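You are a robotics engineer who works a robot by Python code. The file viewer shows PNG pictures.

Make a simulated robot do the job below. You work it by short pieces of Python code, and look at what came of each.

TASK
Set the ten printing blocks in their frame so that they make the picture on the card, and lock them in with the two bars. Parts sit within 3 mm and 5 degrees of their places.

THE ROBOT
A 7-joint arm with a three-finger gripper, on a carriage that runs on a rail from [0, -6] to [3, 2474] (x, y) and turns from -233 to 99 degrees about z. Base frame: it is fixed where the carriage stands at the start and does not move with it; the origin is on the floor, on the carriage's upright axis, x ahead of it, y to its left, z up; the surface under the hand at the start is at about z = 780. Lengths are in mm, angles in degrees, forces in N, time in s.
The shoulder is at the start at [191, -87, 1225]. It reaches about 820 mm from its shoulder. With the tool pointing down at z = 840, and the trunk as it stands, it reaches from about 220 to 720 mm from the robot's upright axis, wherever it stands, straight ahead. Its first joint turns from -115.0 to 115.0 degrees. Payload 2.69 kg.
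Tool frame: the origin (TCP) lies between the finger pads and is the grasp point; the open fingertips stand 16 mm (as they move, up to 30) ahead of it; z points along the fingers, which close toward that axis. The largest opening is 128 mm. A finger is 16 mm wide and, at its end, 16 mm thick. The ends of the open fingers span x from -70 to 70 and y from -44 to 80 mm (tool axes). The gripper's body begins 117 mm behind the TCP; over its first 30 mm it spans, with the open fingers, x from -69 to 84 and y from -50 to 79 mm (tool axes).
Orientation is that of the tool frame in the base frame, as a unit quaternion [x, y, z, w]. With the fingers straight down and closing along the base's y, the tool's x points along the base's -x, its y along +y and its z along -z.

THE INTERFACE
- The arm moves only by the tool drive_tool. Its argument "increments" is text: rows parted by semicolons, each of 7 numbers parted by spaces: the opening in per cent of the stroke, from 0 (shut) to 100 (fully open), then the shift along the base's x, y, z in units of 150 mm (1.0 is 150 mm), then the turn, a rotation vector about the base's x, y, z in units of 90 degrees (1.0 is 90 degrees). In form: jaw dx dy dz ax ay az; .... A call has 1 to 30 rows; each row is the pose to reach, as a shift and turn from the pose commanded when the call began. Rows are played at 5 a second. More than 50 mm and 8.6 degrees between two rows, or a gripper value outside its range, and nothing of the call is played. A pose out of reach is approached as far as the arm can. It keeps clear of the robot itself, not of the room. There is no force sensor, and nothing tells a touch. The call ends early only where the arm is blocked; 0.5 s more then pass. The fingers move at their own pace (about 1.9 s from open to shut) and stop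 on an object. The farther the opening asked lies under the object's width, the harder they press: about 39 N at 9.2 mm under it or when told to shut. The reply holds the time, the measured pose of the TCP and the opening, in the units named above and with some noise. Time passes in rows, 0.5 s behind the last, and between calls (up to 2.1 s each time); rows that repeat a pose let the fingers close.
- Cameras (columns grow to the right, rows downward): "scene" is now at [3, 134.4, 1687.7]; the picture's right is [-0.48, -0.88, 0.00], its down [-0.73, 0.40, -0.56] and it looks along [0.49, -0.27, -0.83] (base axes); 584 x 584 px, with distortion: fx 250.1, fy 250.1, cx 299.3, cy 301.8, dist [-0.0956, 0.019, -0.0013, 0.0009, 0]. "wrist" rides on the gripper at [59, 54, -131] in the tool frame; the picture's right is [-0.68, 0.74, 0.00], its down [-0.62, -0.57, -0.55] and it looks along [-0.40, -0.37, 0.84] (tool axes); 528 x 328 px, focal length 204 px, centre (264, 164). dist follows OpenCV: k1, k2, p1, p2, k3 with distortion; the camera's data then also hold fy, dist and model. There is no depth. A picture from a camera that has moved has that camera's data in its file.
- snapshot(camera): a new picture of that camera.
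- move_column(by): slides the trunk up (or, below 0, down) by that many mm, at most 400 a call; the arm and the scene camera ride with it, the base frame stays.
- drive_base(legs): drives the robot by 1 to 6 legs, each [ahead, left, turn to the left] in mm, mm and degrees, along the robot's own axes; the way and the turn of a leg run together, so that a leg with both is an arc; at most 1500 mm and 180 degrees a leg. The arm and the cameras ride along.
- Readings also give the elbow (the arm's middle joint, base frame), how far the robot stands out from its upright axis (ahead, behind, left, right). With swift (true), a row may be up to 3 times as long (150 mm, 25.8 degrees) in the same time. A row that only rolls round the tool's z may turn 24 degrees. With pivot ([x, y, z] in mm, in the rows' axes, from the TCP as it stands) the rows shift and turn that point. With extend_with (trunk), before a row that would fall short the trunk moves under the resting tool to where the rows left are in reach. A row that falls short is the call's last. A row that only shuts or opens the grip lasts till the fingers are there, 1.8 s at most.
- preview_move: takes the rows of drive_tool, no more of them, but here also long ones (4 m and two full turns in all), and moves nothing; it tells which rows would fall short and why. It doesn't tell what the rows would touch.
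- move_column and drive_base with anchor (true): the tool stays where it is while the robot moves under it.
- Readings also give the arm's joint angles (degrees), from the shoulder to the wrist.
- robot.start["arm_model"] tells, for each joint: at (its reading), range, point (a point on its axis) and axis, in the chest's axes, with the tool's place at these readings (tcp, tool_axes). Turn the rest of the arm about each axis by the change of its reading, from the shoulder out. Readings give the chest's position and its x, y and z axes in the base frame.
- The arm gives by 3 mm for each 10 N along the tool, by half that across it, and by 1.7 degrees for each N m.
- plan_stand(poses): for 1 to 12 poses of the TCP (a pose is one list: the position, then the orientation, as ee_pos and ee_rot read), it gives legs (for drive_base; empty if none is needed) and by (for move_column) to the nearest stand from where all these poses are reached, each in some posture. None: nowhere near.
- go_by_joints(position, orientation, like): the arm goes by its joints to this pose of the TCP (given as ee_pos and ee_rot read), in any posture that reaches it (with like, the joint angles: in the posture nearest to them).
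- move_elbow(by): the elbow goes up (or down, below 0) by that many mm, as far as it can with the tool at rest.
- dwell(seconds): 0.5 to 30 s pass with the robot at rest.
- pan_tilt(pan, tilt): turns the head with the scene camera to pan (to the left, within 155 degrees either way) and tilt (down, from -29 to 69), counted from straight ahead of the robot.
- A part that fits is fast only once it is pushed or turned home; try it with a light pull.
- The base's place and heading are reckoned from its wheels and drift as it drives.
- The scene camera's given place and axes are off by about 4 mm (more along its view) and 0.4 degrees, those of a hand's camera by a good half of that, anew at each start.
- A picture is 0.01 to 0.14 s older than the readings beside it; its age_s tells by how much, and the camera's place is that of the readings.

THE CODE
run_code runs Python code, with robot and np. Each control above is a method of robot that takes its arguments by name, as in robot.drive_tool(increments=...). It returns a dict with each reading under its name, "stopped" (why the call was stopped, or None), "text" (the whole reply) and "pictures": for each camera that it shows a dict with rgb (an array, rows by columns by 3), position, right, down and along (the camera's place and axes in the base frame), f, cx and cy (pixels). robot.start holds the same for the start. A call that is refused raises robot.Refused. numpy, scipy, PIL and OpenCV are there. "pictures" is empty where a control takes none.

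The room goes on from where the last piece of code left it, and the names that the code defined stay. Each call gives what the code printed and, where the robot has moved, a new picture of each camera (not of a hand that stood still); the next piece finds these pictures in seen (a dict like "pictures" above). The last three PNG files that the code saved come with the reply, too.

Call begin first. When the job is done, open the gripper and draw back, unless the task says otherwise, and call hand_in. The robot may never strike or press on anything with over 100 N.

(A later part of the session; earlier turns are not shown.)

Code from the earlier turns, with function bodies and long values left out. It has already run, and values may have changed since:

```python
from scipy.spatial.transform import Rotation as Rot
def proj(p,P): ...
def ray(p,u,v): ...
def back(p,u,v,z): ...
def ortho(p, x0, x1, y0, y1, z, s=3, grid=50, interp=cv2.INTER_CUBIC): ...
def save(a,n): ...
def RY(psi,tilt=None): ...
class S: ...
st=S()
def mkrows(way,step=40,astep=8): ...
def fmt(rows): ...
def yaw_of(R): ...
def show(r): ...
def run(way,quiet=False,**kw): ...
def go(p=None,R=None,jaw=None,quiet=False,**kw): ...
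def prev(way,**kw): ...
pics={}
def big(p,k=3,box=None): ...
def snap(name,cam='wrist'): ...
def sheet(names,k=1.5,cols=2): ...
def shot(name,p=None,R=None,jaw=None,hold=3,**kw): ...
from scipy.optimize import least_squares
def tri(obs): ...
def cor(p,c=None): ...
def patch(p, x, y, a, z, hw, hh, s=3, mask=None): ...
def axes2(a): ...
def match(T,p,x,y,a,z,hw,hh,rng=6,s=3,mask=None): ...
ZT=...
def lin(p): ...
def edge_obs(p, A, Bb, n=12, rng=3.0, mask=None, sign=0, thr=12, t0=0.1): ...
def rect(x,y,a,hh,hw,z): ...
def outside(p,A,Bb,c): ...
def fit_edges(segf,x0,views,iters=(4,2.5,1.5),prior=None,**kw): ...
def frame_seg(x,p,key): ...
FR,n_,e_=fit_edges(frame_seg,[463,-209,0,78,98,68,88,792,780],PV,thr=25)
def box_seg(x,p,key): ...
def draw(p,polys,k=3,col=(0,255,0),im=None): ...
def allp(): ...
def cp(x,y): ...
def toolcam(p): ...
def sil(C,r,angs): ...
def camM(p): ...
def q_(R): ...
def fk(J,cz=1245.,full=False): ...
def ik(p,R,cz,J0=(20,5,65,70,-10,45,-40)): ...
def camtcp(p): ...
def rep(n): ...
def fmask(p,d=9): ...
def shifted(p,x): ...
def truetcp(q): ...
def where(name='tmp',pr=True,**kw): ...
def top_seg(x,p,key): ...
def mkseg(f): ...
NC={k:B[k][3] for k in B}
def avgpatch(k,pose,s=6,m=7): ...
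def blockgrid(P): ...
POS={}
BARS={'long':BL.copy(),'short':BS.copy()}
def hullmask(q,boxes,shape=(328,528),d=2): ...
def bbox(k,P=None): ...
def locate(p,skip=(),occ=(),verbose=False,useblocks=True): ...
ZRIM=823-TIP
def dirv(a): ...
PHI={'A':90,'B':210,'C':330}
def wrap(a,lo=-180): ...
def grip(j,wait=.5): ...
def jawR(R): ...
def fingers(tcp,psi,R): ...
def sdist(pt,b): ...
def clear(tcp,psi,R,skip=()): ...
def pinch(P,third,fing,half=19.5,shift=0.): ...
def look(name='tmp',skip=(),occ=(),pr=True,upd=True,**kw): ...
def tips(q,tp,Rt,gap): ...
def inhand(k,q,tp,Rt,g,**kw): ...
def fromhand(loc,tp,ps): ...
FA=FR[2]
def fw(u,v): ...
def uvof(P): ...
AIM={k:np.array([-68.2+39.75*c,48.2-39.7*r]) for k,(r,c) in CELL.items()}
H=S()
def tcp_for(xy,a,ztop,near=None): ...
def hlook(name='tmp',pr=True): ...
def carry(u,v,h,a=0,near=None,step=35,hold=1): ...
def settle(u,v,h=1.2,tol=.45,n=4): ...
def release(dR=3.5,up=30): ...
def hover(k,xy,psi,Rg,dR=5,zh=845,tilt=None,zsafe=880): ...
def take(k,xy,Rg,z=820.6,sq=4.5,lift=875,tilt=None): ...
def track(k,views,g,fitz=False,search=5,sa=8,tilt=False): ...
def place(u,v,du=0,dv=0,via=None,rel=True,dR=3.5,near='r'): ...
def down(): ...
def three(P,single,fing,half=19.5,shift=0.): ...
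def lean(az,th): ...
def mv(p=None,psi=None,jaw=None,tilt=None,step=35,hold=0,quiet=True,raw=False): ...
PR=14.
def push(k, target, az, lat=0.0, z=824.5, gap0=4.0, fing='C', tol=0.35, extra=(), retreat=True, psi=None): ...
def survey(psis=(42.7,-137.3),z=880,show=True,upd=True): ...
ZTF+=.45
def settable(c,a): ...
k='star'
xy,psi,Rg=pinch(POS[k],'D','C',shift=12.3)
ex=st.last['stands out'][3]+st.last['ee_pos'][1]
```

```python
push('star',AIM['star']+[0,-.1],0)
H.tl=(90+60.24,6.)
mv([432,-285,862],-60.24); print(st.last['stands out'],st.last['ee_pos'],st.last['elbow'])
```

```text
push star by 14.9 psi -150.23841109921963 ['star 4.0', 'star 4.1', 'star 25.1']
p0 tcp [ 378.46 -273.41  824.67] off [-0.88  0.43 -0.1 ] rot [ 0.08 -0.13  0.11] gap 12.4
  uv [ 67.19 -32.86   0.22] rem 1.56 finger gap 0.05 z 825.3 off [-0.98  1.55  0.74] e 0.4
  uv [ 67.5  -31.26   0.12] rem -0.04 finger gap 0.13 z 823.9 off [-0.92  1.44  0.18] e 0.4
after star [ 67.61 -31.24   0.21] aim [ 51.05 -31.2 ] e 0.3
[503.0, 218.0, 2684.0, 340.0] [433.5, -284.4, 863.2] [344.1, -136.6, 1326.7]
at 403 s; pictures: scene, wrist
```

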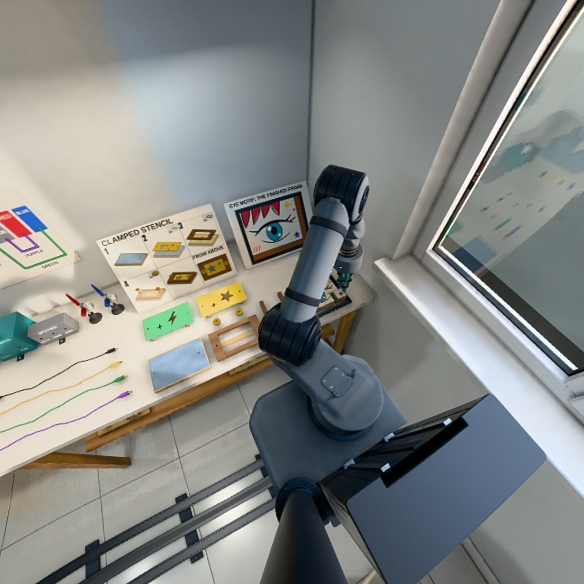

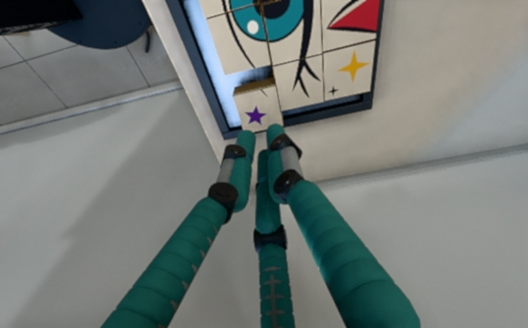

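```python
def push(k,target,az,lat=0.,z=824.5,gap0=4.,fing='C',tol=.35,extra=(),retreat=True,psi=None,ds=0.):
    a=az+FA; d=dirv(a); n=dirv(a+90); half=19.5 if az%180==0 else 20*NC[k]-.5
    stand=half+8+PR/2+ds
    psi=wrap(a+180-PHI[fing],-205) if psi is None else psi
    c=POS[k][:2]+lat*n; T=fw(*target); dist=(T-POS[k][:2])@d
    rot=abs(np.sin(np.radians(uvof(POS[k])[2])))*12
    start=c-d*(stand+gap0+rot); print('push',k,'by %.1f'%dist,'psi',psi)
    mv([*(st.p+st.off)[:2],max(st.p[2],862)]); mv([*start,862],psi,jaw=jawR(PR)); mv([*start,845],hold=3,step=12); look(pr=False)
    mv([*start,z+4],step=8); look(pr=False); mv([*start,z],step=5,hold=1); q,tp,Rt=look('p0')
    goal=c+d*(dist-stand-1.5)
    for i in range(6):
        mv([*goal,z],step=3.5,hold=1)
        g=POS[k].copy(); s_=((st.p+st.off)[:2]+d*stand-g[:2])@d; g[:2]+=d*max(s_,0)
        q,tp,Rt=look('p1',skip=[k,*extra],occ=[bbox(k,g)]+[bbox(e_) for e_ in extra],pr=False); t_,e=track(k,[q],g,search=1.67,sa=4)
        POS[k]=t_; rem=(T-t_[:2])@d; cont=(t_[:2]-tp[:2])@d-stand
        print('  uv',uvof(t_),'rem %.2f'%rem,'finger gap %.2f'%cont,'z %.1f'%tp[2],'off',st.off,'e %.1f'%e)
        if rem<tol or (i>1 and abs(rem-prem)<.08 and cont<.6): break
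        prem=rem
        goal=goal+d*((tp[:2]-goal)@d+rem+max(cont-.3,0)-.1)
    if retreat:
        mv(st.p-np.r_[d*3,0],raw=True,step=3); mv(st.p+[0,0,38],raw=True,step=12,hold=1)
        q,tp,Rt=look('p2',skip=[k,*extra],occ=[bbox(k)]+[bbox(e_) for e_ in extra],pr=False)
        for kk in(k,*extra):
            t_,e=track(kk,[q],POS[kk],search=0)
            if t_ is not None: POS[kk]=t_; print('after',kk,uvof(t_),'aim',AIM[kk],'e %.1f'%e)
push('star',[50.9,-31.2],90,lat=1,z=825.3,ds=-1.75,extra=['eyeB'])
push('lashR',[50.9,8.5],90,z=825.3,ds=-1.75,extra=['eyeR','eyeL'])
push('spark',[50.9,48],90,z=825.3,ds=-1.75,extra=['hair2'])
H.tl=None
qs=survey(psis=(-137.3,-47.3,42.7))
```

```text
push star by 16.7 psi -60.23841109921966
p0 tcp [ 430.75 -310.59  825.71] off [-1.39  1.87  0.7 ] rot [0.07 0.05 0.09] gap 12.4
  uv [ 52.38 -31.43   0.4 ] rem 1.48 finger gap 0.08 z 824.8 off [-1.08  1.8   0.15] e 0.4
  uv [ 51.34 -31.55   0.35] rem 0.44 finger gap 0.41 z 825.5 off [-1.13  1.14  0.33] e 0.3
  uv [ 51.04 -31.54  -0.08] rem 0.14 finger gap -0.00 z 825.5 off [-0.78  1.4   0.52] e 0.4
after star [ 51.26 -31.49   0.09] aim [ 51.05 -31.2 ] e 0.3
after eyeB [ 12.24 -31.67  -0.07] aim [ 11.3 -31.2] e 0.4
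push lashR by 1.3 psi -60.23841109921966
p0 tcp [ 472.03 -295.05  824.7 ] off [-0.48  1.12  0.35] rot [ 0.01 -0.    0.14] gap 12.4
  uv [51.59  8.82 -0.1 ] rem 0.69 finger gap 0.38 z 825.2 off [-0.81  1.55  0.28] e 0.4
  uv [51.19  8.97 -0.12] rem 0.29 finger gap 0.35 z 825.2 off [-0.52  1.31  0.2 ] e 0.4
after lashR [51.11  8.97 -0.2 ] aim [51.05  8.5 ] e 0.3
after eyeR [12.54  8.68 -0.38] aim [11.3  8.5] e 0.7
push spark by 0.9 psi -60.23841109921966
p0 tcp [ 510.78 -295.16  825.64] off [-0.55  1.21  1.02] rot [ 0.03 -0.07  0.12] gap 12.4
  uv [51.71 47.78  0.59] rem 0.81 finger gap 0.48 z 824.4 off [-0.62  1.42  0.16] e 0.3
  uv [51.09 47.82  0.71] rem 0.19 finger gap 0.29 z 825.7 off [-0.32  1.34  0.54] e 0.3
after spark [51.08 47.83  0.35] aim [51.05 48.2 ] e 0.2
after hair2 [-8.04 48.39  0.15] aim [-8.58 48.2 ] e 0.4
 hair1 [-68.29  48.74   1.06] off nominal [-0.29  0.74] e 0.9 [array([-0.3, -0.1, -0.2]), array([ 0.3, -0.4, -0.1]), array([ 0.1,  0.2, -0.5])]
 hair2 [-8.31 48.66  0.04] off nominal [-0.31  0.66] e 0.6 [array([-0.2, -0. , -0. ]), array([ 0.4, -0.1,  0. ]), array([-0.,  0.,  0.])]
 spark [51.03 47.96  0.55] off nominal [-0.97 -0.04] e 0.3 [array([-0.2,  0. ,  0.4]), array([ 0.4, -0.2, -0.3]), array([-0. ,  0.1, -0.3])]
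 lashL [-67.25   8.64  -0.1 ] off nominal [0.75 0.64] e 0.4 [array([-0.2, -0.1,  0. ]), array([ 0.5, -0.2,  0.1]), array([ 0. ,  0.2, -0.1])]
  eyeL [-28.23   8.74  -0.01] off nominal [-0.23  0.74] e 0.6 [array([-0.3, -0.1,  0.1]), array([ 0.3, -0.2,  0.1]), array([ 0. ,  0.2, -0.1])]
  eyeR [11.95  8.8   0.06] off nominal [-0.05  0.8 ] e 0.6 [array([-0.2, -0. , -0. ]), array([ 0.2, -0.1,  0.2]), array([-0. ,  0.2,  0. ])]
 lashR [50.96  9.05 -0.1 ] off nominal [-1.04  1.05] e 0.4 [array([-0.2, -0. , -0. ]), array([ 0.4, -0.2,  0.1]), array([-0. ,  0.2, -0.1])]
 blush [-48.33 -31.49  -0.11] off nominal [-0.33  0.51] e 0.4 [array([-0.5,  0. , -0.2]), array([ 0.2, -0. , -0.1]), array([0. , 0.1, 0. ])]
  eyeB [ 11.66 -31.57  -0.37] off nominal [-0.34  0.43] e 0.5 [array([-0.2, -0.1,  0.1]), array([ 0.3, -0.2, -0.3]), array([0.1, 0.3, 0.1])]
  star [ 51.05 -31.48   0.14] off nominal [-0.95  0.52] e 0.4 [array([-0.1, -0.1,  0.2]), array([ 0.2, -0.2,  0. ]), array([-0. ,  0.2, -0.1])]
at 435 s; pictures: scene, wrist, a.png
```

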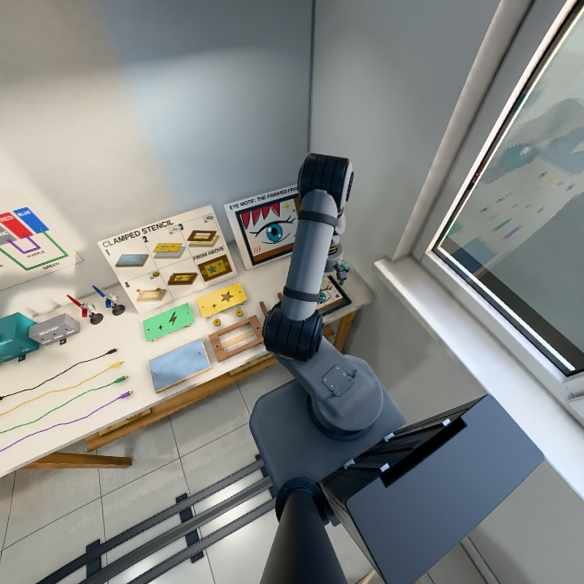

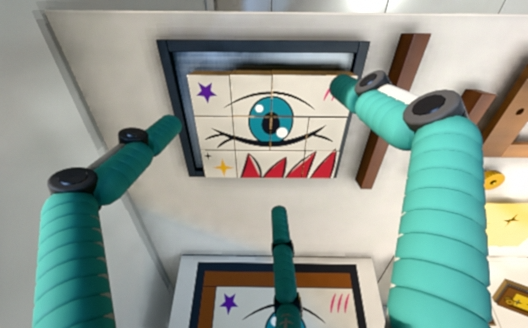

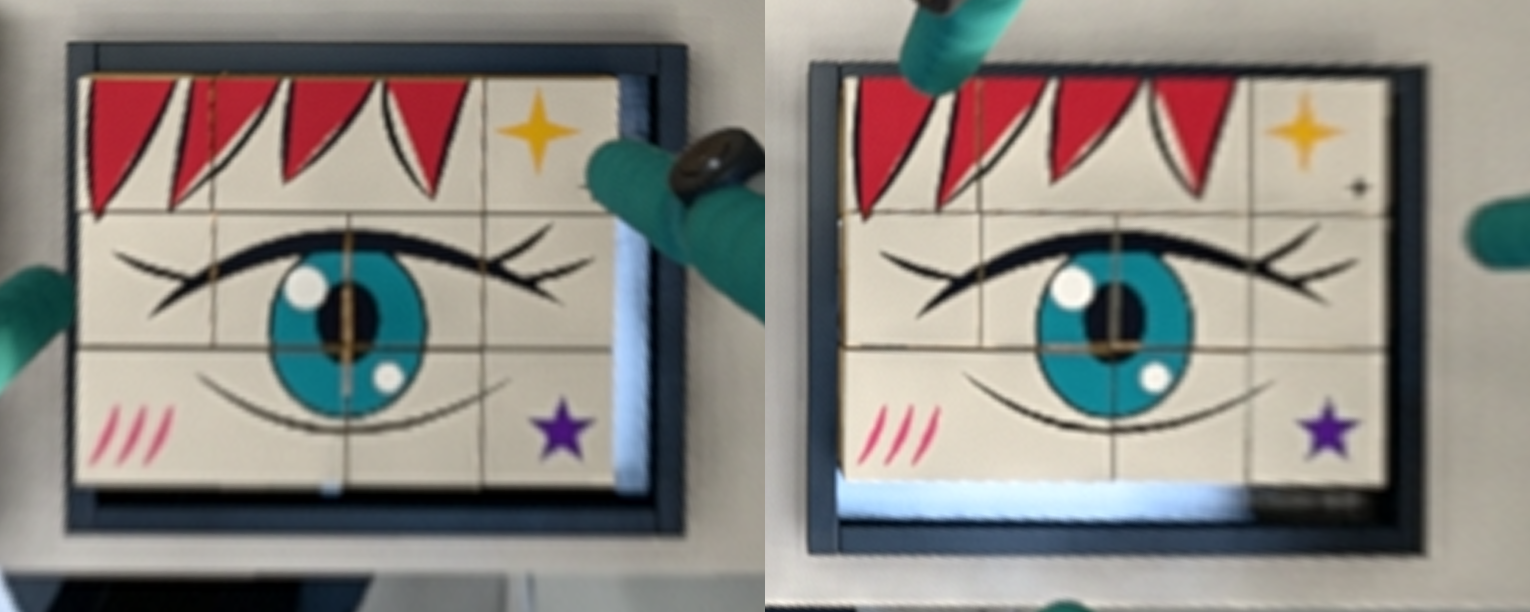

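```python
bv=[]
for i,(P,ps) in enumerate([([470,-45,855],42.7),([520,-20,855],42.7),([480,-50,855],-47.3),([490,50,855],-47.3),([470,-20,855],-137.3),([530,-20,855],-137.3)]):
    mv(P,ps,jaw=100,hold=2); q,tp,Rt=look('b%d'%i,pr=False); bv.append(q)
mv([480,-60,870],0)
for i,(P,ps) in enumerate([([480,-60,855],132.7),([490,10,855],132.7)]):
    mv(P,ps,jaw=100,hold=2); q,tp,Rt=look('b%d'%(6+i),pr=False); bv.append(q)
def box_seg2(x,p,key):
    cx,cy,a,hh,hw,zt,zb,bias=x
    T=rect(cx,cy,a,hh,hw,zt);Bo=rect(cx,cy,a,hh,hw,zb); al={}
    for i in range(4):
        j=(i+1)%4; al['t',i]=(T[i],T[j]); al['b',i]=(Bo[i],Bo[j])
    if key: return al[key]
    S={}
    for i in range(4):
        o=outside(p,*al['t',i],x[:2])
        if o>25: S['b',i]=al['b',i]
        elif o<0: S['t',i]=al['t',i]
    return S
for nm in('long','short'):
    r_=fit_edges(box_seg,BARS[nm],bv,iters=(2.5,1.5),thr=20); print(nm,*r_); BARS[nm]=r_[0]
save(sheet(['b0','b2','b4','b6']),'a.png')
save(draw(bv[3],[rect(*b[:6]) for b in BARS.values()]+[rect(*b[:5],b[6]) for b in BARS.values()]),'b.png')
```

```text
long [467.38 -67.56  -0.16  87.57   7.45 801.64 780.48] 288 0.23361806028758314
short [490.14  17.01  -4.47  59.86   7.75 801.28 781.59] 303 0.20258037902860607
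at 455 s; pictures: scene, wrist, a.png, b.png
```

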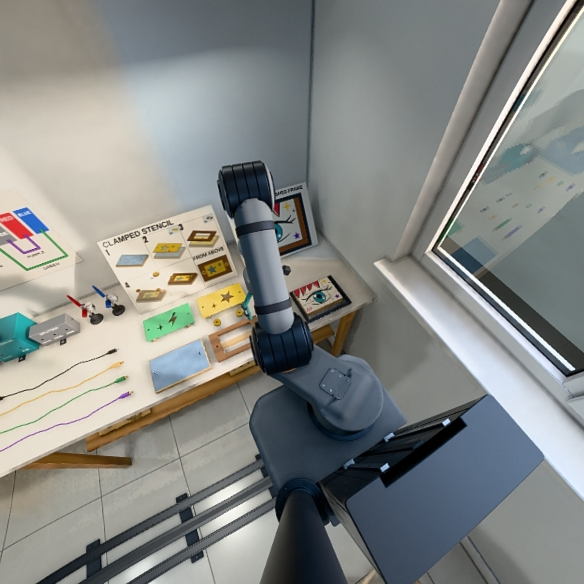

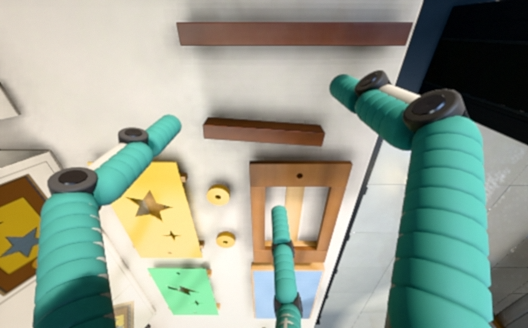

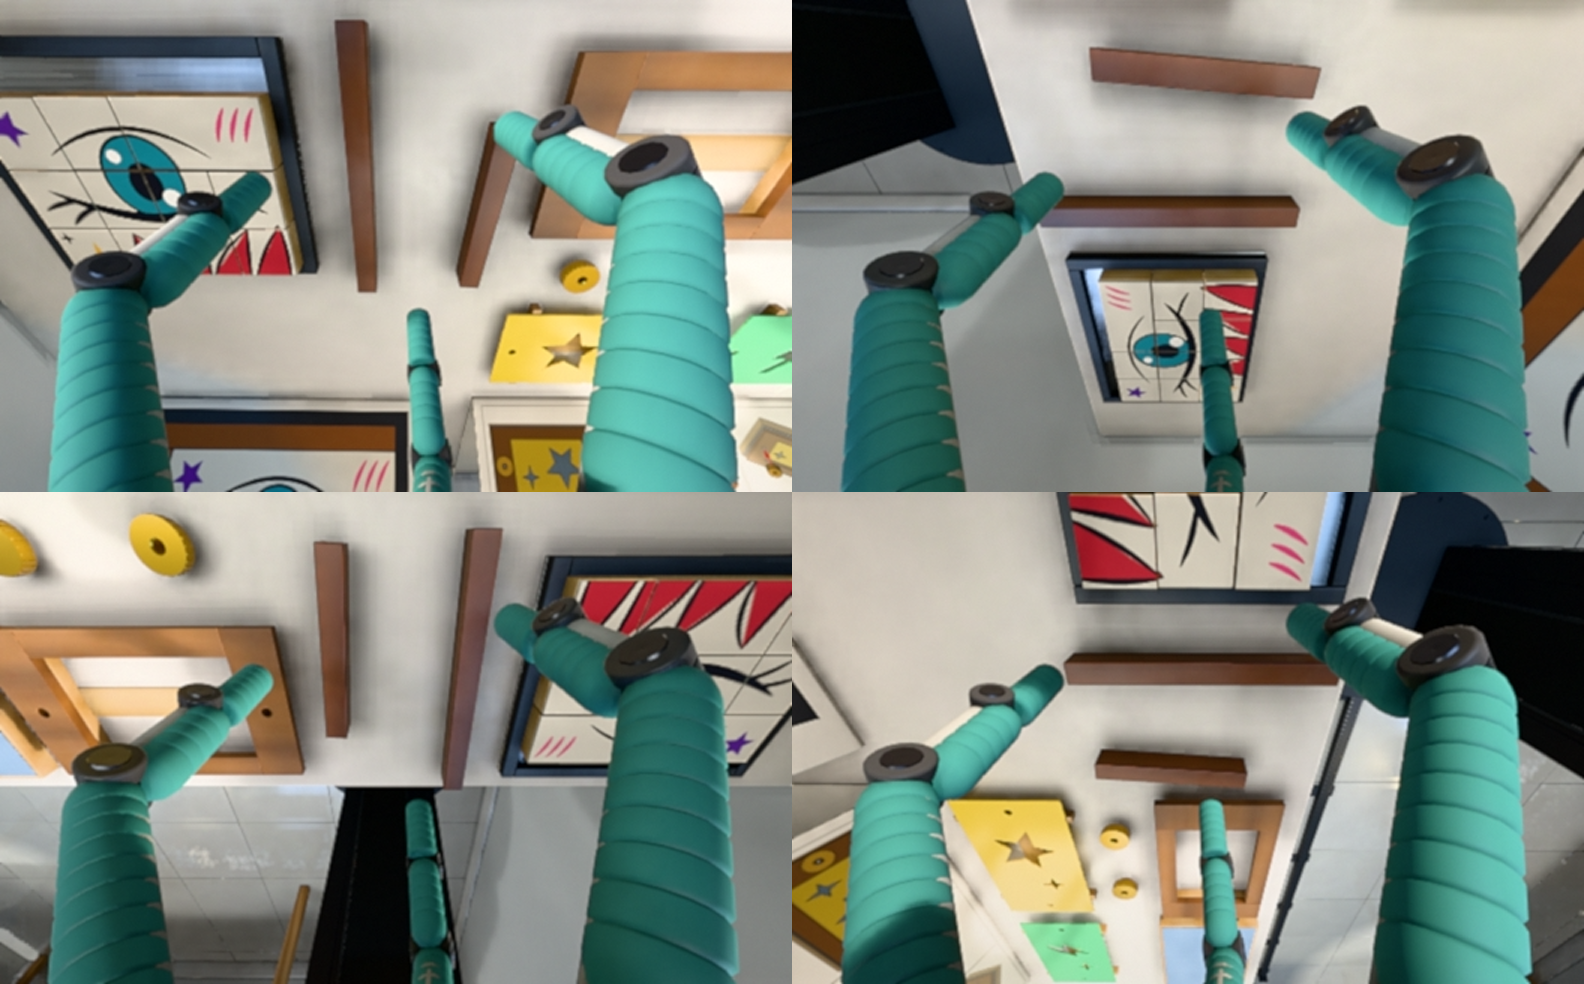

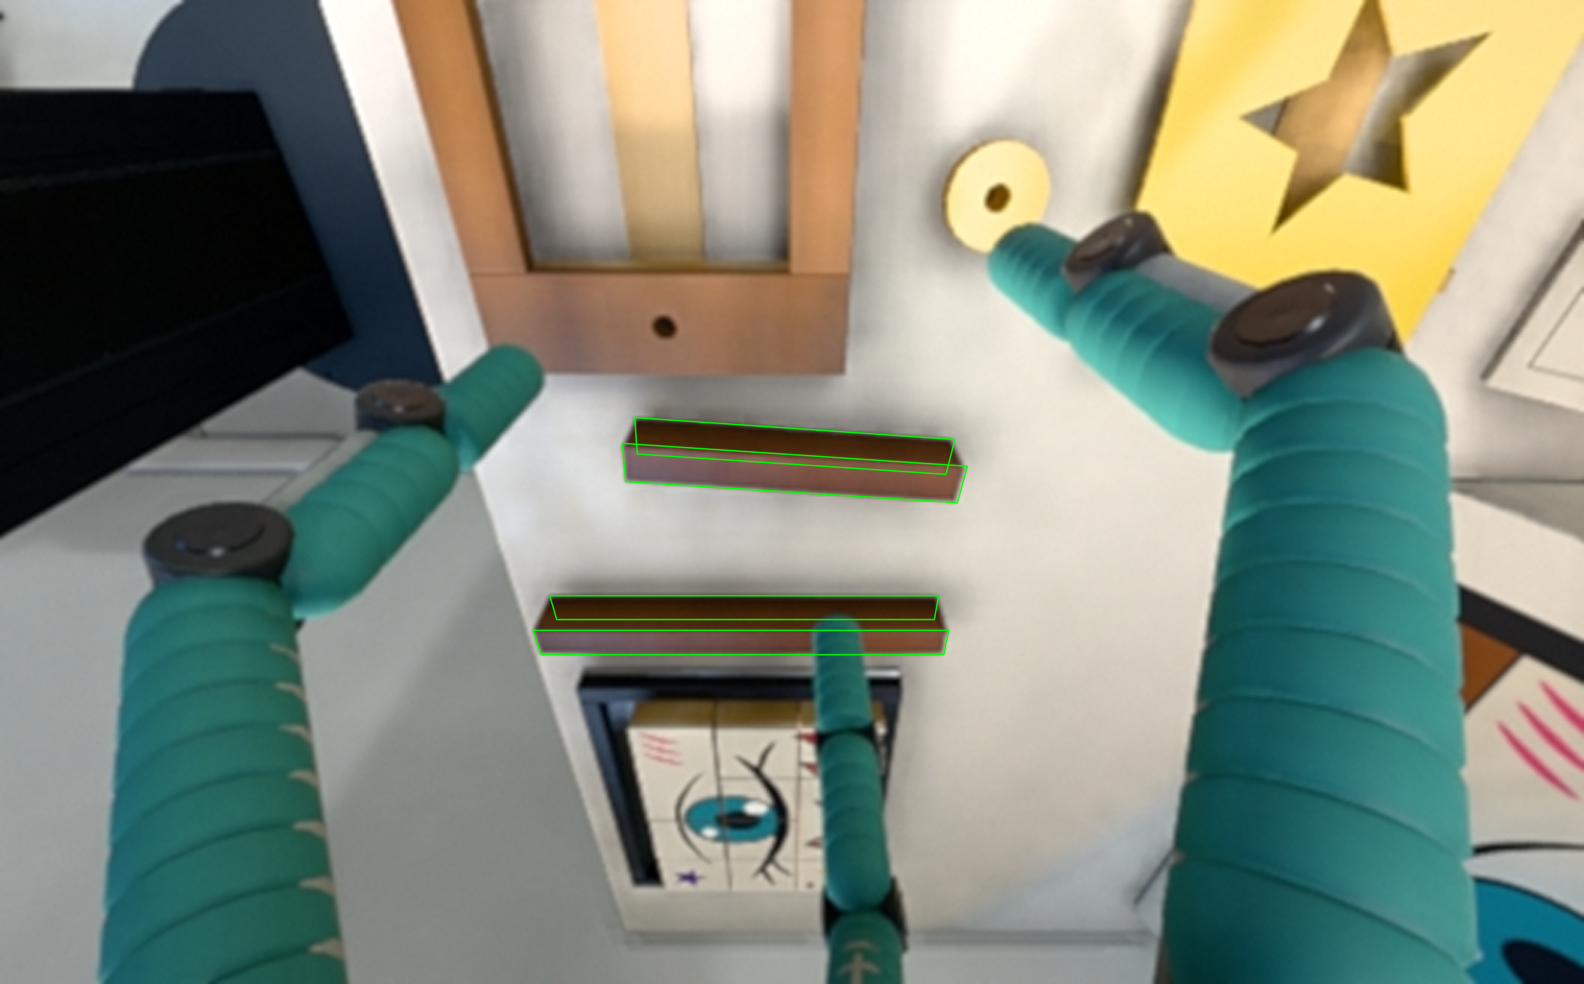

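```python
BH=21.5; BD={'long':(87.5,7.5),'short':(59.6,7.5)}
for nm in BARS: BARS[nm][3:5]=BD[nm]; BARS[nm][5]=801.4; BARS[nm][6]=801.4-BH
def barpts(nm,x):
    # x: cx,cy,a,ztop,pitch(deg, +: the 'up' end higher),roll
    hh,hw=BD[nm]; Rm=Rot.from_euler('ZYX',[x[2],-x[4],x[5] if len(x)>5 else 0],degrees=True)
    c=np.array([x[0],x[1],x[3]]); sg=((1,1),(1,-1),(-1,-1),(-1,1))
    return [c+Rm.apply([a*hh,b*hw,0]) for a,b in sg],[c+Rm.apply([a*hh,b*hw,-BH]) for a,b in sg]
def fitbar(nm,views,g,free=(0,1,2),iters=(3,1.5),thr=14,occ=()):
    x=np.array(g,float); free=list(free)
    for rng in iters:
        O=[]; T,Bo=barpts(nm,x)
        for p in views:
            mk=fmask(p,5)|hullmask(p,occ)
            for i in range(4):
                j=(i+1)%4; o=outside(p,T[i],T[j],x[:2]); n=40 if i%2 else 5
                for kind,E in ([('b',Bo)] if o>15 else [('t',T)] if o<0 else []):
                    for t,uv,nn in edge_obs(p,E[i],E[j],n=n,rng=rng,mask=mk,thr=thr,t0=.03 if i%2 else .25): O.append((p,kind,i,t,uv,nn))
        def res(y):
            z=x.copy(); z[free]+=y; T,Bo=barpts(nm,z); out=[]
            for p,kind,i,t,uv,nn in O:
                E=T if kind=='t' else Bo; out.append((proj(p,E[i]+(E[(i+1)%4]-E[i])*t)[0]-uv)@nn)
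            return np.r_[out,y*.02]
        so=least_squares(res,np.zeros(len(free)),loss='soft_l1',f_scale=.5); x[free]+=so.x
    cnt=[sum(1 for o in O if o[2]==i) for i in range(4)]
    r=so.fun[:len(O)]; med=[round(float(np.median([a for a,o in zip(r,O) if o[2]==i])),2) if cnt[i] else None for i in range(4)]
    return x,cnt,med
def drawbar(q,nm,x,k=3,extra=()):
    T,Bo=barpts(nm,x); return draw(q,[T,Bo,*extra],k=k)
nm='short'; b=BARS[nm]; Rb=(15+16)/1.5; az=b[2]-90; xy=b[:2]-(Rb-15.5)*dirv(az); psi=wrap(az-330,-205)
print(xy,psi,clear(xy,psi,Rb+5,skip=[nm]),'stencil frame edge',back(bv[3],700/3,374/3,800),back(bv[3],700/3,374/3,790))
mv([*(st.p+st.off)[:2],875]); mv([*xy,875],psi,jaw=jawR(Rb+5)); mv([*xy,840],step=15,hold=1); q,tp,Rt=look('hov')
g=[*b[:3],801.4,0,0]; r_=fitbar(nm,[q],g); print(r_[0]-g,r_[1:])
save(drawbar(q,nm,r_[0],extra=[[np.r_[f+8*dirv(a),801] for a in range(0,360,20)] for f in fingers(xy,psi,Rb+5)]),'a.png')
```

```text
[490.54  22.16] -64.47387166587606 ['stframe 6.8', 'stframe 3.3', 'stframe 43.4'] stencil frame edge [459.94  53.48 800.  ] [458.37  49.33 790.  ]
hov tcp [491.09  25.09 839.86] off [ 0.54  1.67 -0.52] rot [ 0.34 -0.1   0.04] gap 34.9
[-0.85 -0.82 -0.01  0.    0.    0.  ] ([5, 15, 4, 19], [-0.18, -0.43, -0.4, -0.28])
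at 463 s; pictures: scene, wrist, a.png
```

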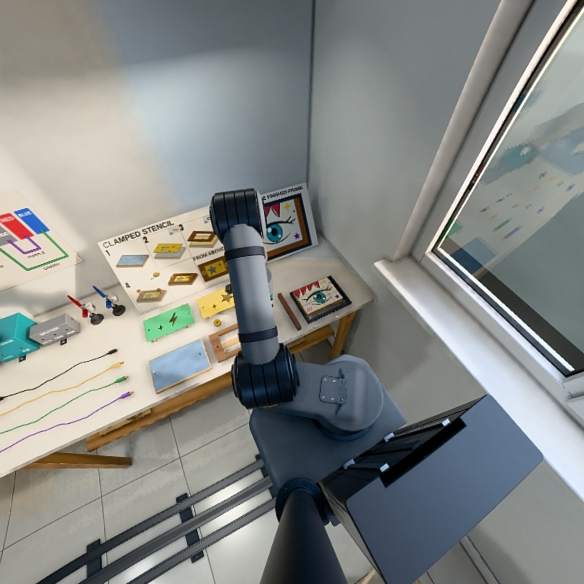

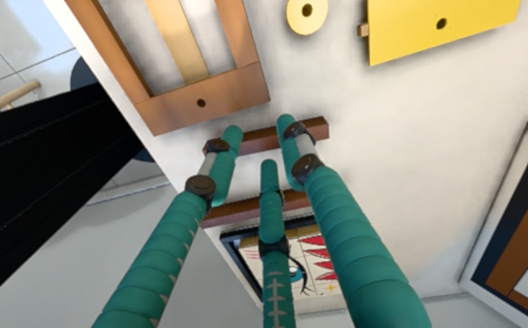

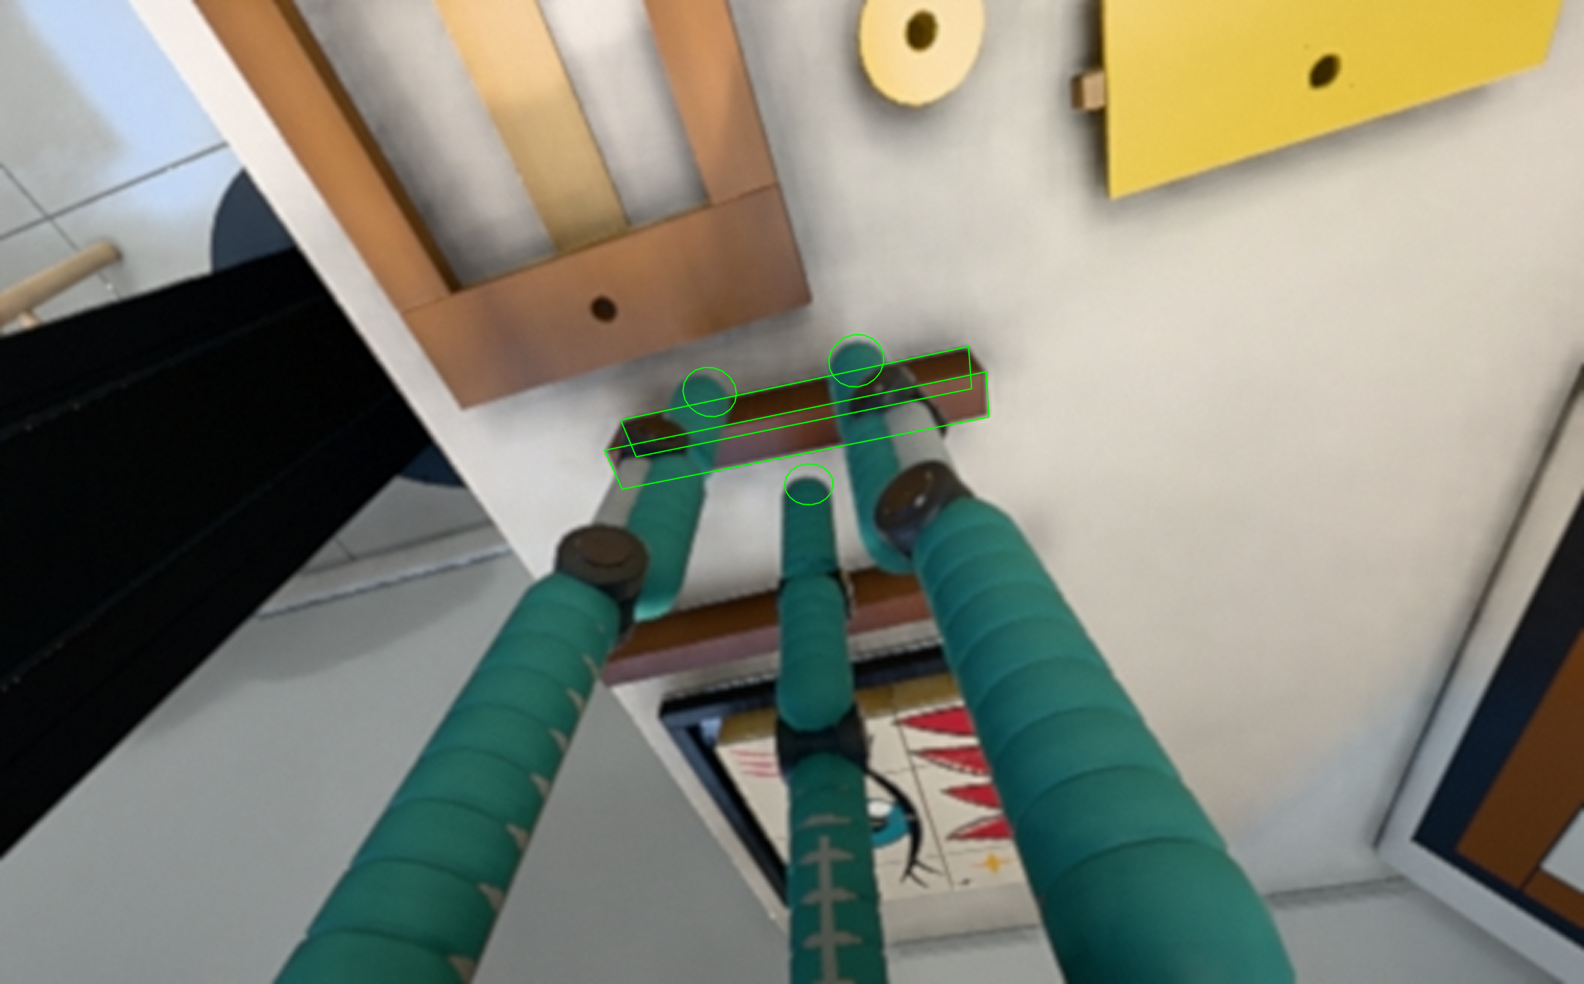

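```python
def barlook(nm,name='tmp'):
    b=BARS[nm]; q,tp,Rt=look(name,pr=False); g=np.array([*b[:3],b[5],0,0]); x_,c,m_=fitbar(nm,[q],g,free=(0,1,2))
    tp2=tp-np.r_[x_[:2]-g[:2],0]; st.off=tp2-st.p; print(name,'tcp',tp2,'bar-fit',x_[:3]-g[:3],c,m_,'gap',st.last['finger_gap']); return q,tp,Rt,x_
def barin(nm,q,tp,Rt,g,free=(0,1,2),**kw):
    x_,c,m_=fitbar(nm,[q],g,free=free,**kw); ps=yaw_of(Rt)[0]; d=x_[:2]-tp[:2]
    return x_,np.array([d@dirv(ps),d@dirv(ps+90),wrap(x_[2]-ps),x_[3]-tp[2]]),c,m_
def takebar(nm,xy,z=820.7):
    barlook(nm); mv([*xy,836],step=5,hold=1); barlook(nm); mv([*xy,827],step=5,hold=1); barlook(nm); mv([*xy,z],step=4,hold=1); q,tp,Rt,x_=barlook(nm)
    if abs(tp[2]-z)>.6: mv([*xy,z],step=4,hold=1); q,tp,Rt,x_=barlook(nm)
    g=grip(jawR(Rb)-4.5); print('gap',g,'-> width',(g/2+8)*1.5-16)
    q,tp,Rt=look('g1',pr=False); x_,loc,c,m_=barin(nm,q,tp,Rt,x_); print('gripped',x_,loc,c,m_)
    H.k=nm;H.loc=loc;H.R=g/2+8
    mv([*xy,z+20],step=6,hold=1); q,tp,Rt=look('g2',skip=[nm],pr=False)
    x_,loc,c,m_=barin(nm,q,tp,Rt,np.r_[fromhand(H.loc,tp,yaw_of(Rt)[0]),0,0]); print('lifted',x_,loc,c,m_,st.last['finger_gap'])
    print('with z, pitch',barin(nm,q,tp,Rt,x_,free=(0,1,2,3,4)))
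    save(np.vstack([big(pics[n],5,(130,80,400,190)) for n in('g1','g2')]),'b.png'); save(drawbar(q,nm,x_),'a.png')
takebar(nm,xy+.6*dirv(90))
```

```text
tmp tcp [491.94  25.9  839.86] bar-fit [-0.85 -0.81 -0.02] [5, 15, 4, 18] [-0.18, -0.42, -0.42, -0.29] gap 34.9
tmp tcp [489.64  22.27 836.3 ] bar-fit [-0.94  0.17  0.11] [5, 16, 5, 20] [-0.15, -0.39, -0.36, -0.26] gap 34.9
tmp tcp [490.36  22.22 826.6 ] bar-fit [-1.4  -0.23 -0.27] [5, 12, 5, 19] [-0.42, -0.52, -0.68, -0.34] gap 34.9
tmp tcp [490.93  23.6  821.42] bar-fit [-0.97  0.03  0.05] [5, 11, 5, 16] [-0.15, -0.46, -0.43, -0.26] gap 34.9
tmp tcp [490.36  22.35 820.11] bar-fit [-1.04 -0.16  0.15] [5, 10, 5, 17] [-0.23, -0.46, -0.46, -0.22] gap 34.9
gap 24.7 -> width 14.525000000000002
gripped [488.74  16.9   -4.61 801.4    0.     0.  ] [  4.49  -2.83  59.87 -18.61] [5, 11, 5, 21] [-0.25, -0.45, -0.31, -0.21]
lifted [488.68  17.36  -4.53 822.17   0.     0.  ] [  4.61  -2.84  59.94 -18.61] [5, 11, 5, 21] [-0.29, -0.46, -0.35, -0.2] 24.7
with z, pitch (array([489.36,  16.62,  -5.56, 820.79,  -2.05,   0.  ]), array([  5.57,  -2.54,  58.91, -19.99]), [5, 11, 5, 21], [0.04, -0.15, 0.1, -0.1])
at 468 s; pictures: scene, wrist, b.png, a.png
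```

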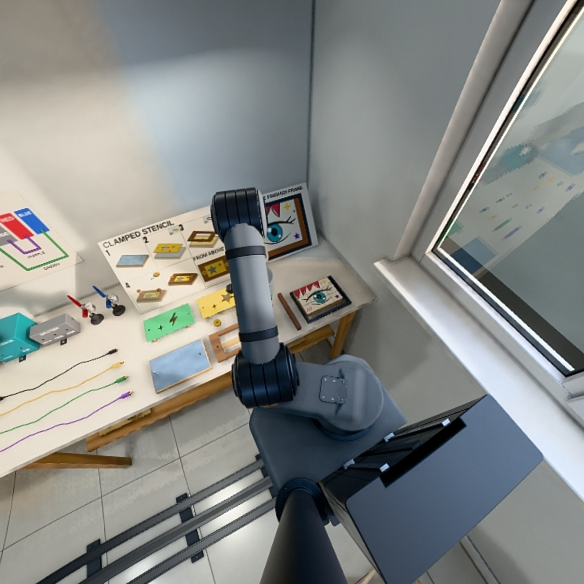

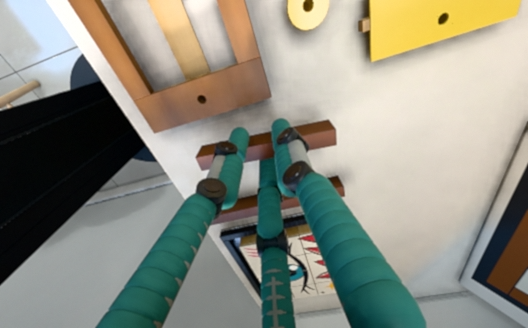

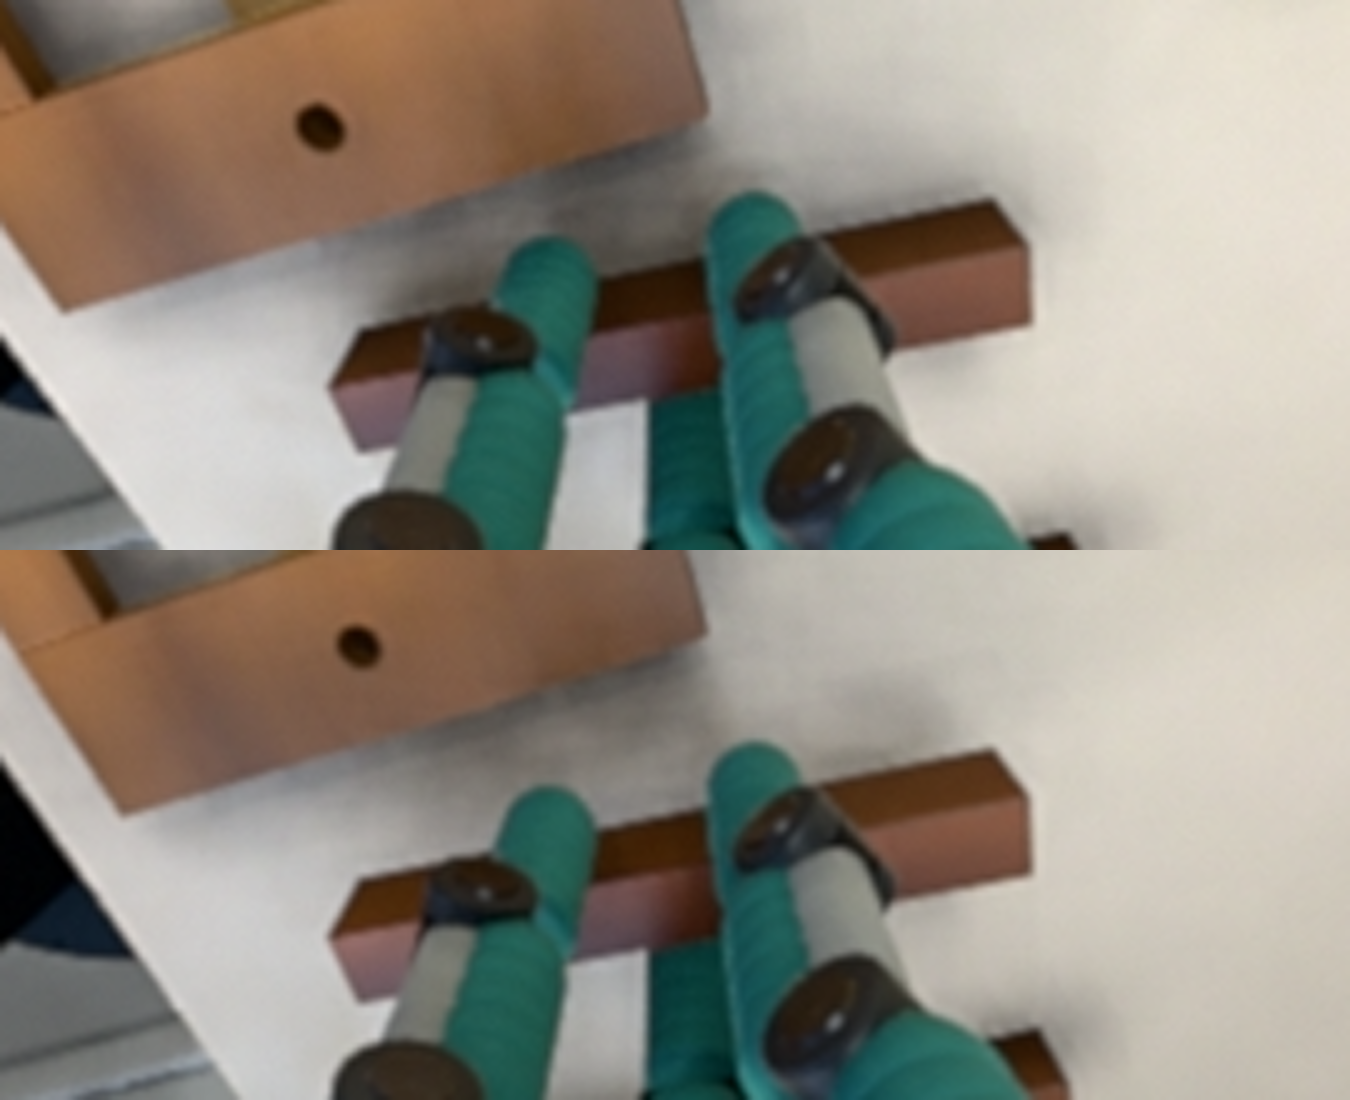

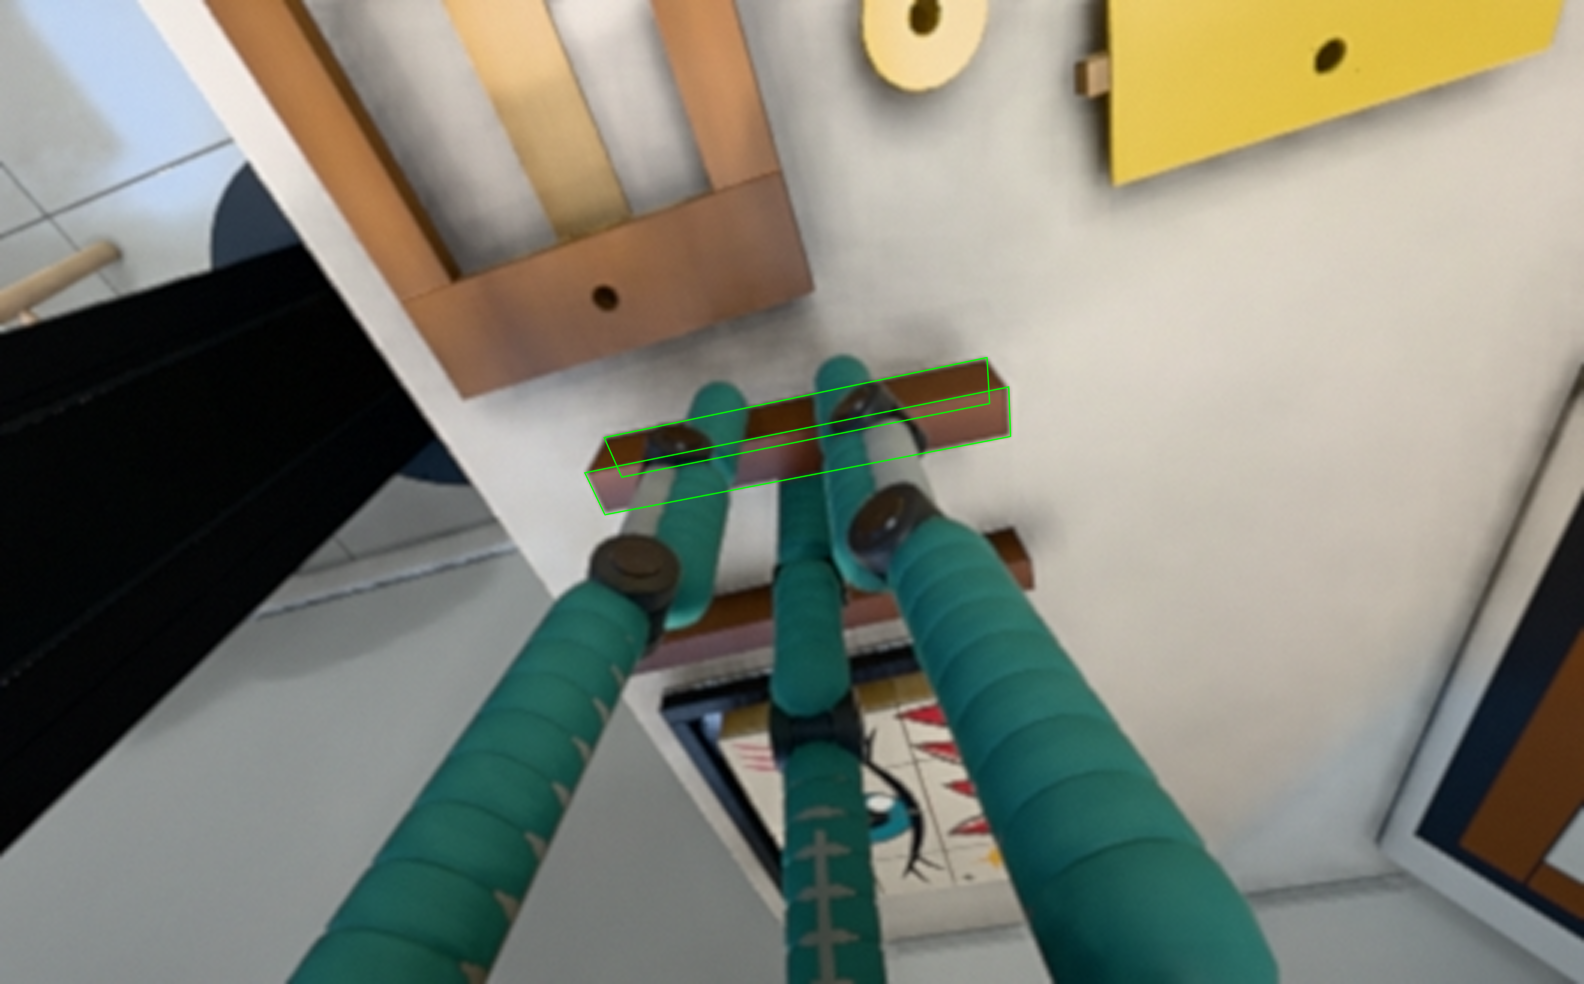

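```python
ZBF=ZTF-(ZT-801.4)   # bar top when it stands on the frame's floor
def hlookbar(name='tmp',fit=True):
    nm=H.k; g=fromhand(H.loc,st.p+st.off,st.psi)
    q,tp,Rt=look(name,skip=[nm],occ=[(g[0],g[1],g[2],*BD[nm],g[3],g[3]-BH)],pr=False)
    ps=yaw_of(Rt)[0]; st.yoff=wrap(ps-st.psi); g=fromhand(H.loc,tp,ps); s_=''
    if fit:
        x_,l,c,m_=barin(nm,q,tp,Rt,np.r_[g,0,0],iters=(1.5,1.2)); s_='fit-slip %s %s'%((l-H.loc)[:3],c)
    print(name,'tcp',tp,'off',st.off,'bar uv',uvof(g),'h %.1f'%(g[3]-ZBF),'tilt',np.degrees((Rt*st.R.inv()).as_rotvec())[:2],s_,'gap',st.last['finger_gap'])
    return q,g,tp
def carrybar(u,v,ztcp,a=0,near=None,step=30):
    p,ps=tcp_for(fw(u,v),FA+a,0,near); p[2]=ztcp; mv(p,ps-st.yoff,step=step,hold=1)
st.yoff=0
mv([*(st.p+st.off)[:2],878],step=15)
carrybar(82,6.5,875,step=25); print(st.last['stands out']); hlookbar()
carrybar(82,6.5,853,step=10); hlookbar()
carrybar(81,6.5,844,step=4); q,g,tp=hlookbar('h1')
save(drawbar(q,nm,np.r_[g,0,0],extra=[rect(*FR[:3],68.5,88.5,ZRIM)]),'a.png')
```

```text
[541.0, 218.0, 2684.0, 351.0]
tmp tcp [ 471.58 -281.9   877.71] off [-0.53  2.38  2.22] bar uv [81.28  7.75 -0.05] h 53.3 tilt [-0.12 -0.2 ] fit-slip [0.11 0.   0.26] [5, 11, 5, 20] gap 24.7
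tmp tcp [ 469.91 -283.78  851.76] off [-0.94  1.22  0.98] bar uv [83.17  6.08 -0.12] h 27.4 tilt [ 0.04 -0.22] fit-slip [0.15 0.05 0.06] [5, 11, 5, 20] gap 24.7
h1 tcp [ 470.2  -282.18  843.99] off [-1.07  0.65  0.97] bar uv [81.57  6.37 -0.12] h 19.6 tilt [-0.   -0.26] fit-slip [-0.25  0.24  0.71] [5, 11, 4, 19] gap 24.7
at 475 s; pictures: scene, wrist, a.png
```

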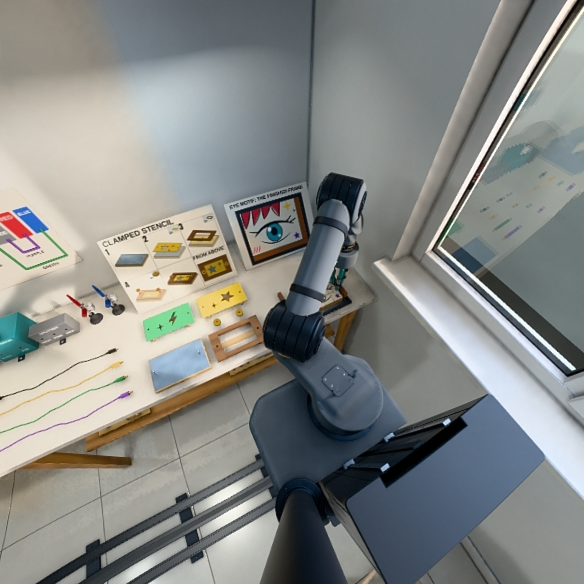

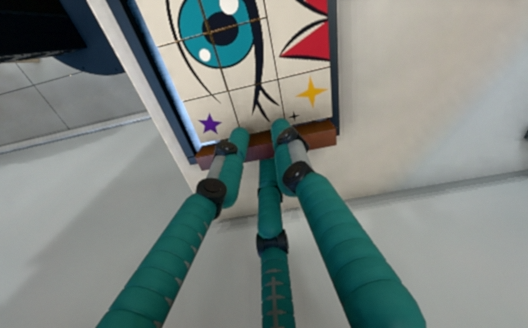

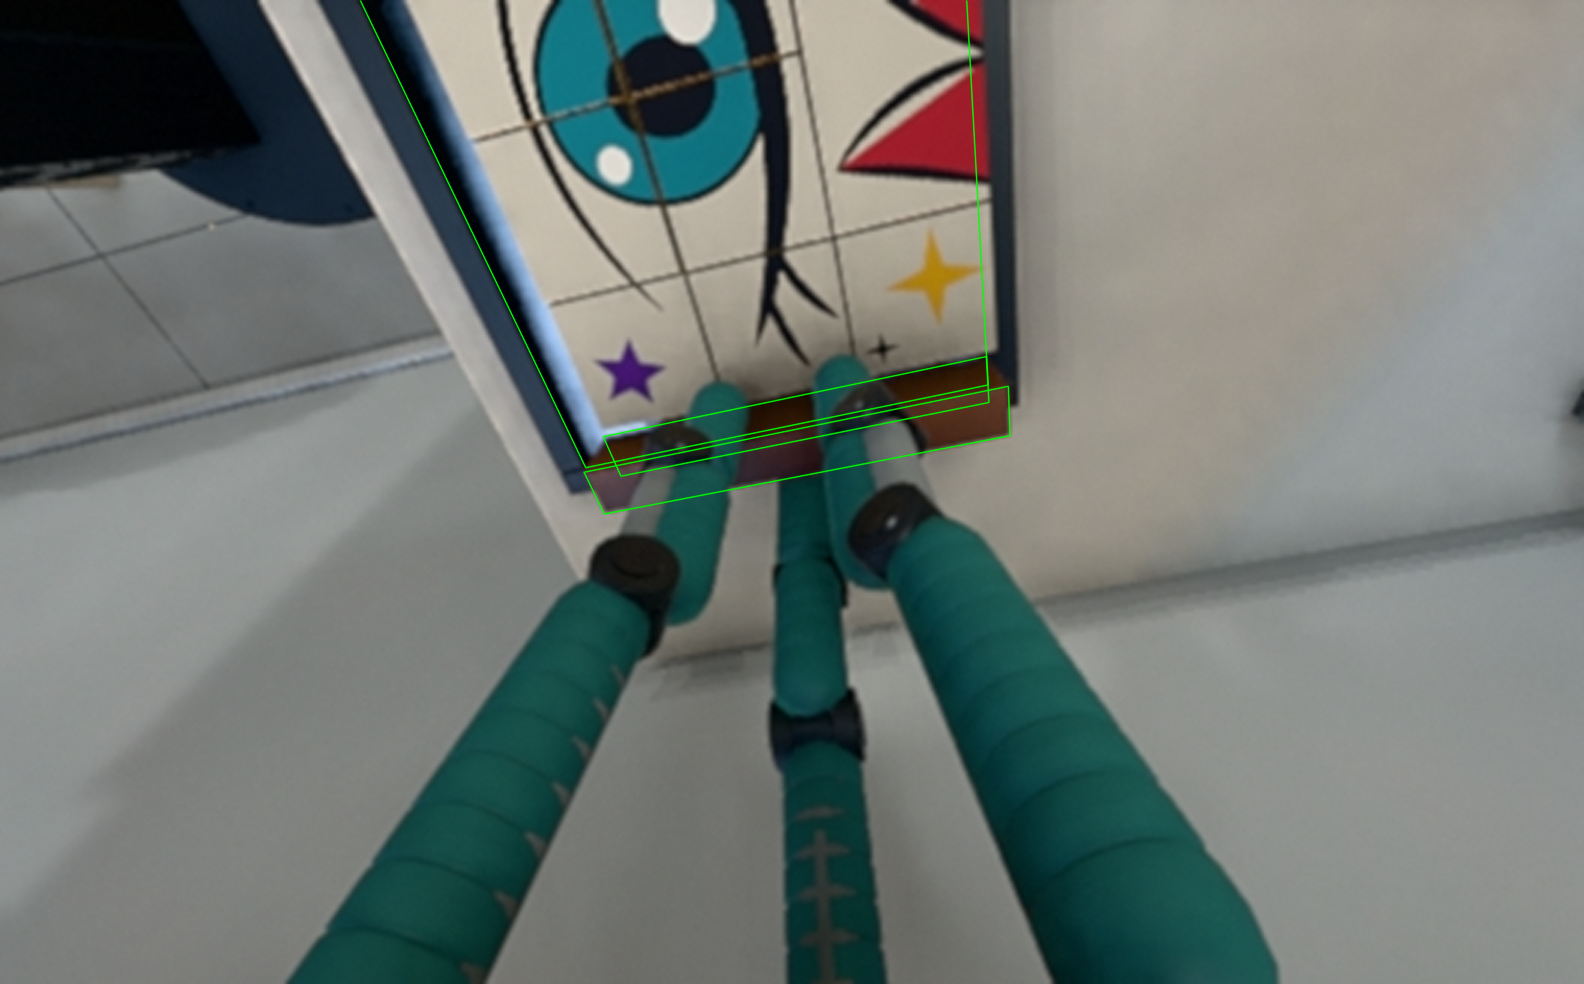

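```python
for i in range(7):
    carrybar(79.1,6.6,839.0,step=3); q,g,tp=hlookbar('h1'); d=uvof(g)
    if abs(d[0]-79.1)<.55 and abs(d[1]-6.6)<.9 and abs(d[2])<.35 and 838.1<tp[2]<839.8: break
else: raise RuntimeError('not lined up')
grip(jawR(H.R+3)); snap('r0')
mv(st.p+[0,0,25],raw=True,step=8,hold=1)
H.k=None; BARS[nm][:3]=g[:3]; BARS[nm][5]=ZBF; BARS[nm][6]=ZBF-BH
q,tp,Rt=look('r1')
save(np.vstack([big(pics[n],5,(130,80,400,190)) for n in('h1','r0')]),'b.png')
save(drawbar(q,nm,np.r_[g[:3],ZBF,0,0]),'a.png')
```

```text
h1 tcp [ 471.23 -279.62  838.25] off [-0.28  0.74  0.22] bar uv [79.01  7.42  0.37] h 13.9 tilt [ 0.01 -0.22] fit-slip [-0.12  0.11  0.06] [5, 11, 4, 2] gap 24.7
h1 tcp [ 470.3  -279.54  839.51] off [-0.42  0.91  0.74] bar uv [78.92  6.45 -0.11] h 15.2 tilt [ 0.02 -0.35] fit-slip [-0.06  0.23 -0.01] [5, 11, 4, 2] gap 24.7
r1 tcp [ 470.19 -278.93  864.48] off [-0.53  1.52  0.7 ] rot [-0.13 -0.16 -0.09] gap 30.2
at 478 s; pictures: scene, wrist, b.png, a.png
```

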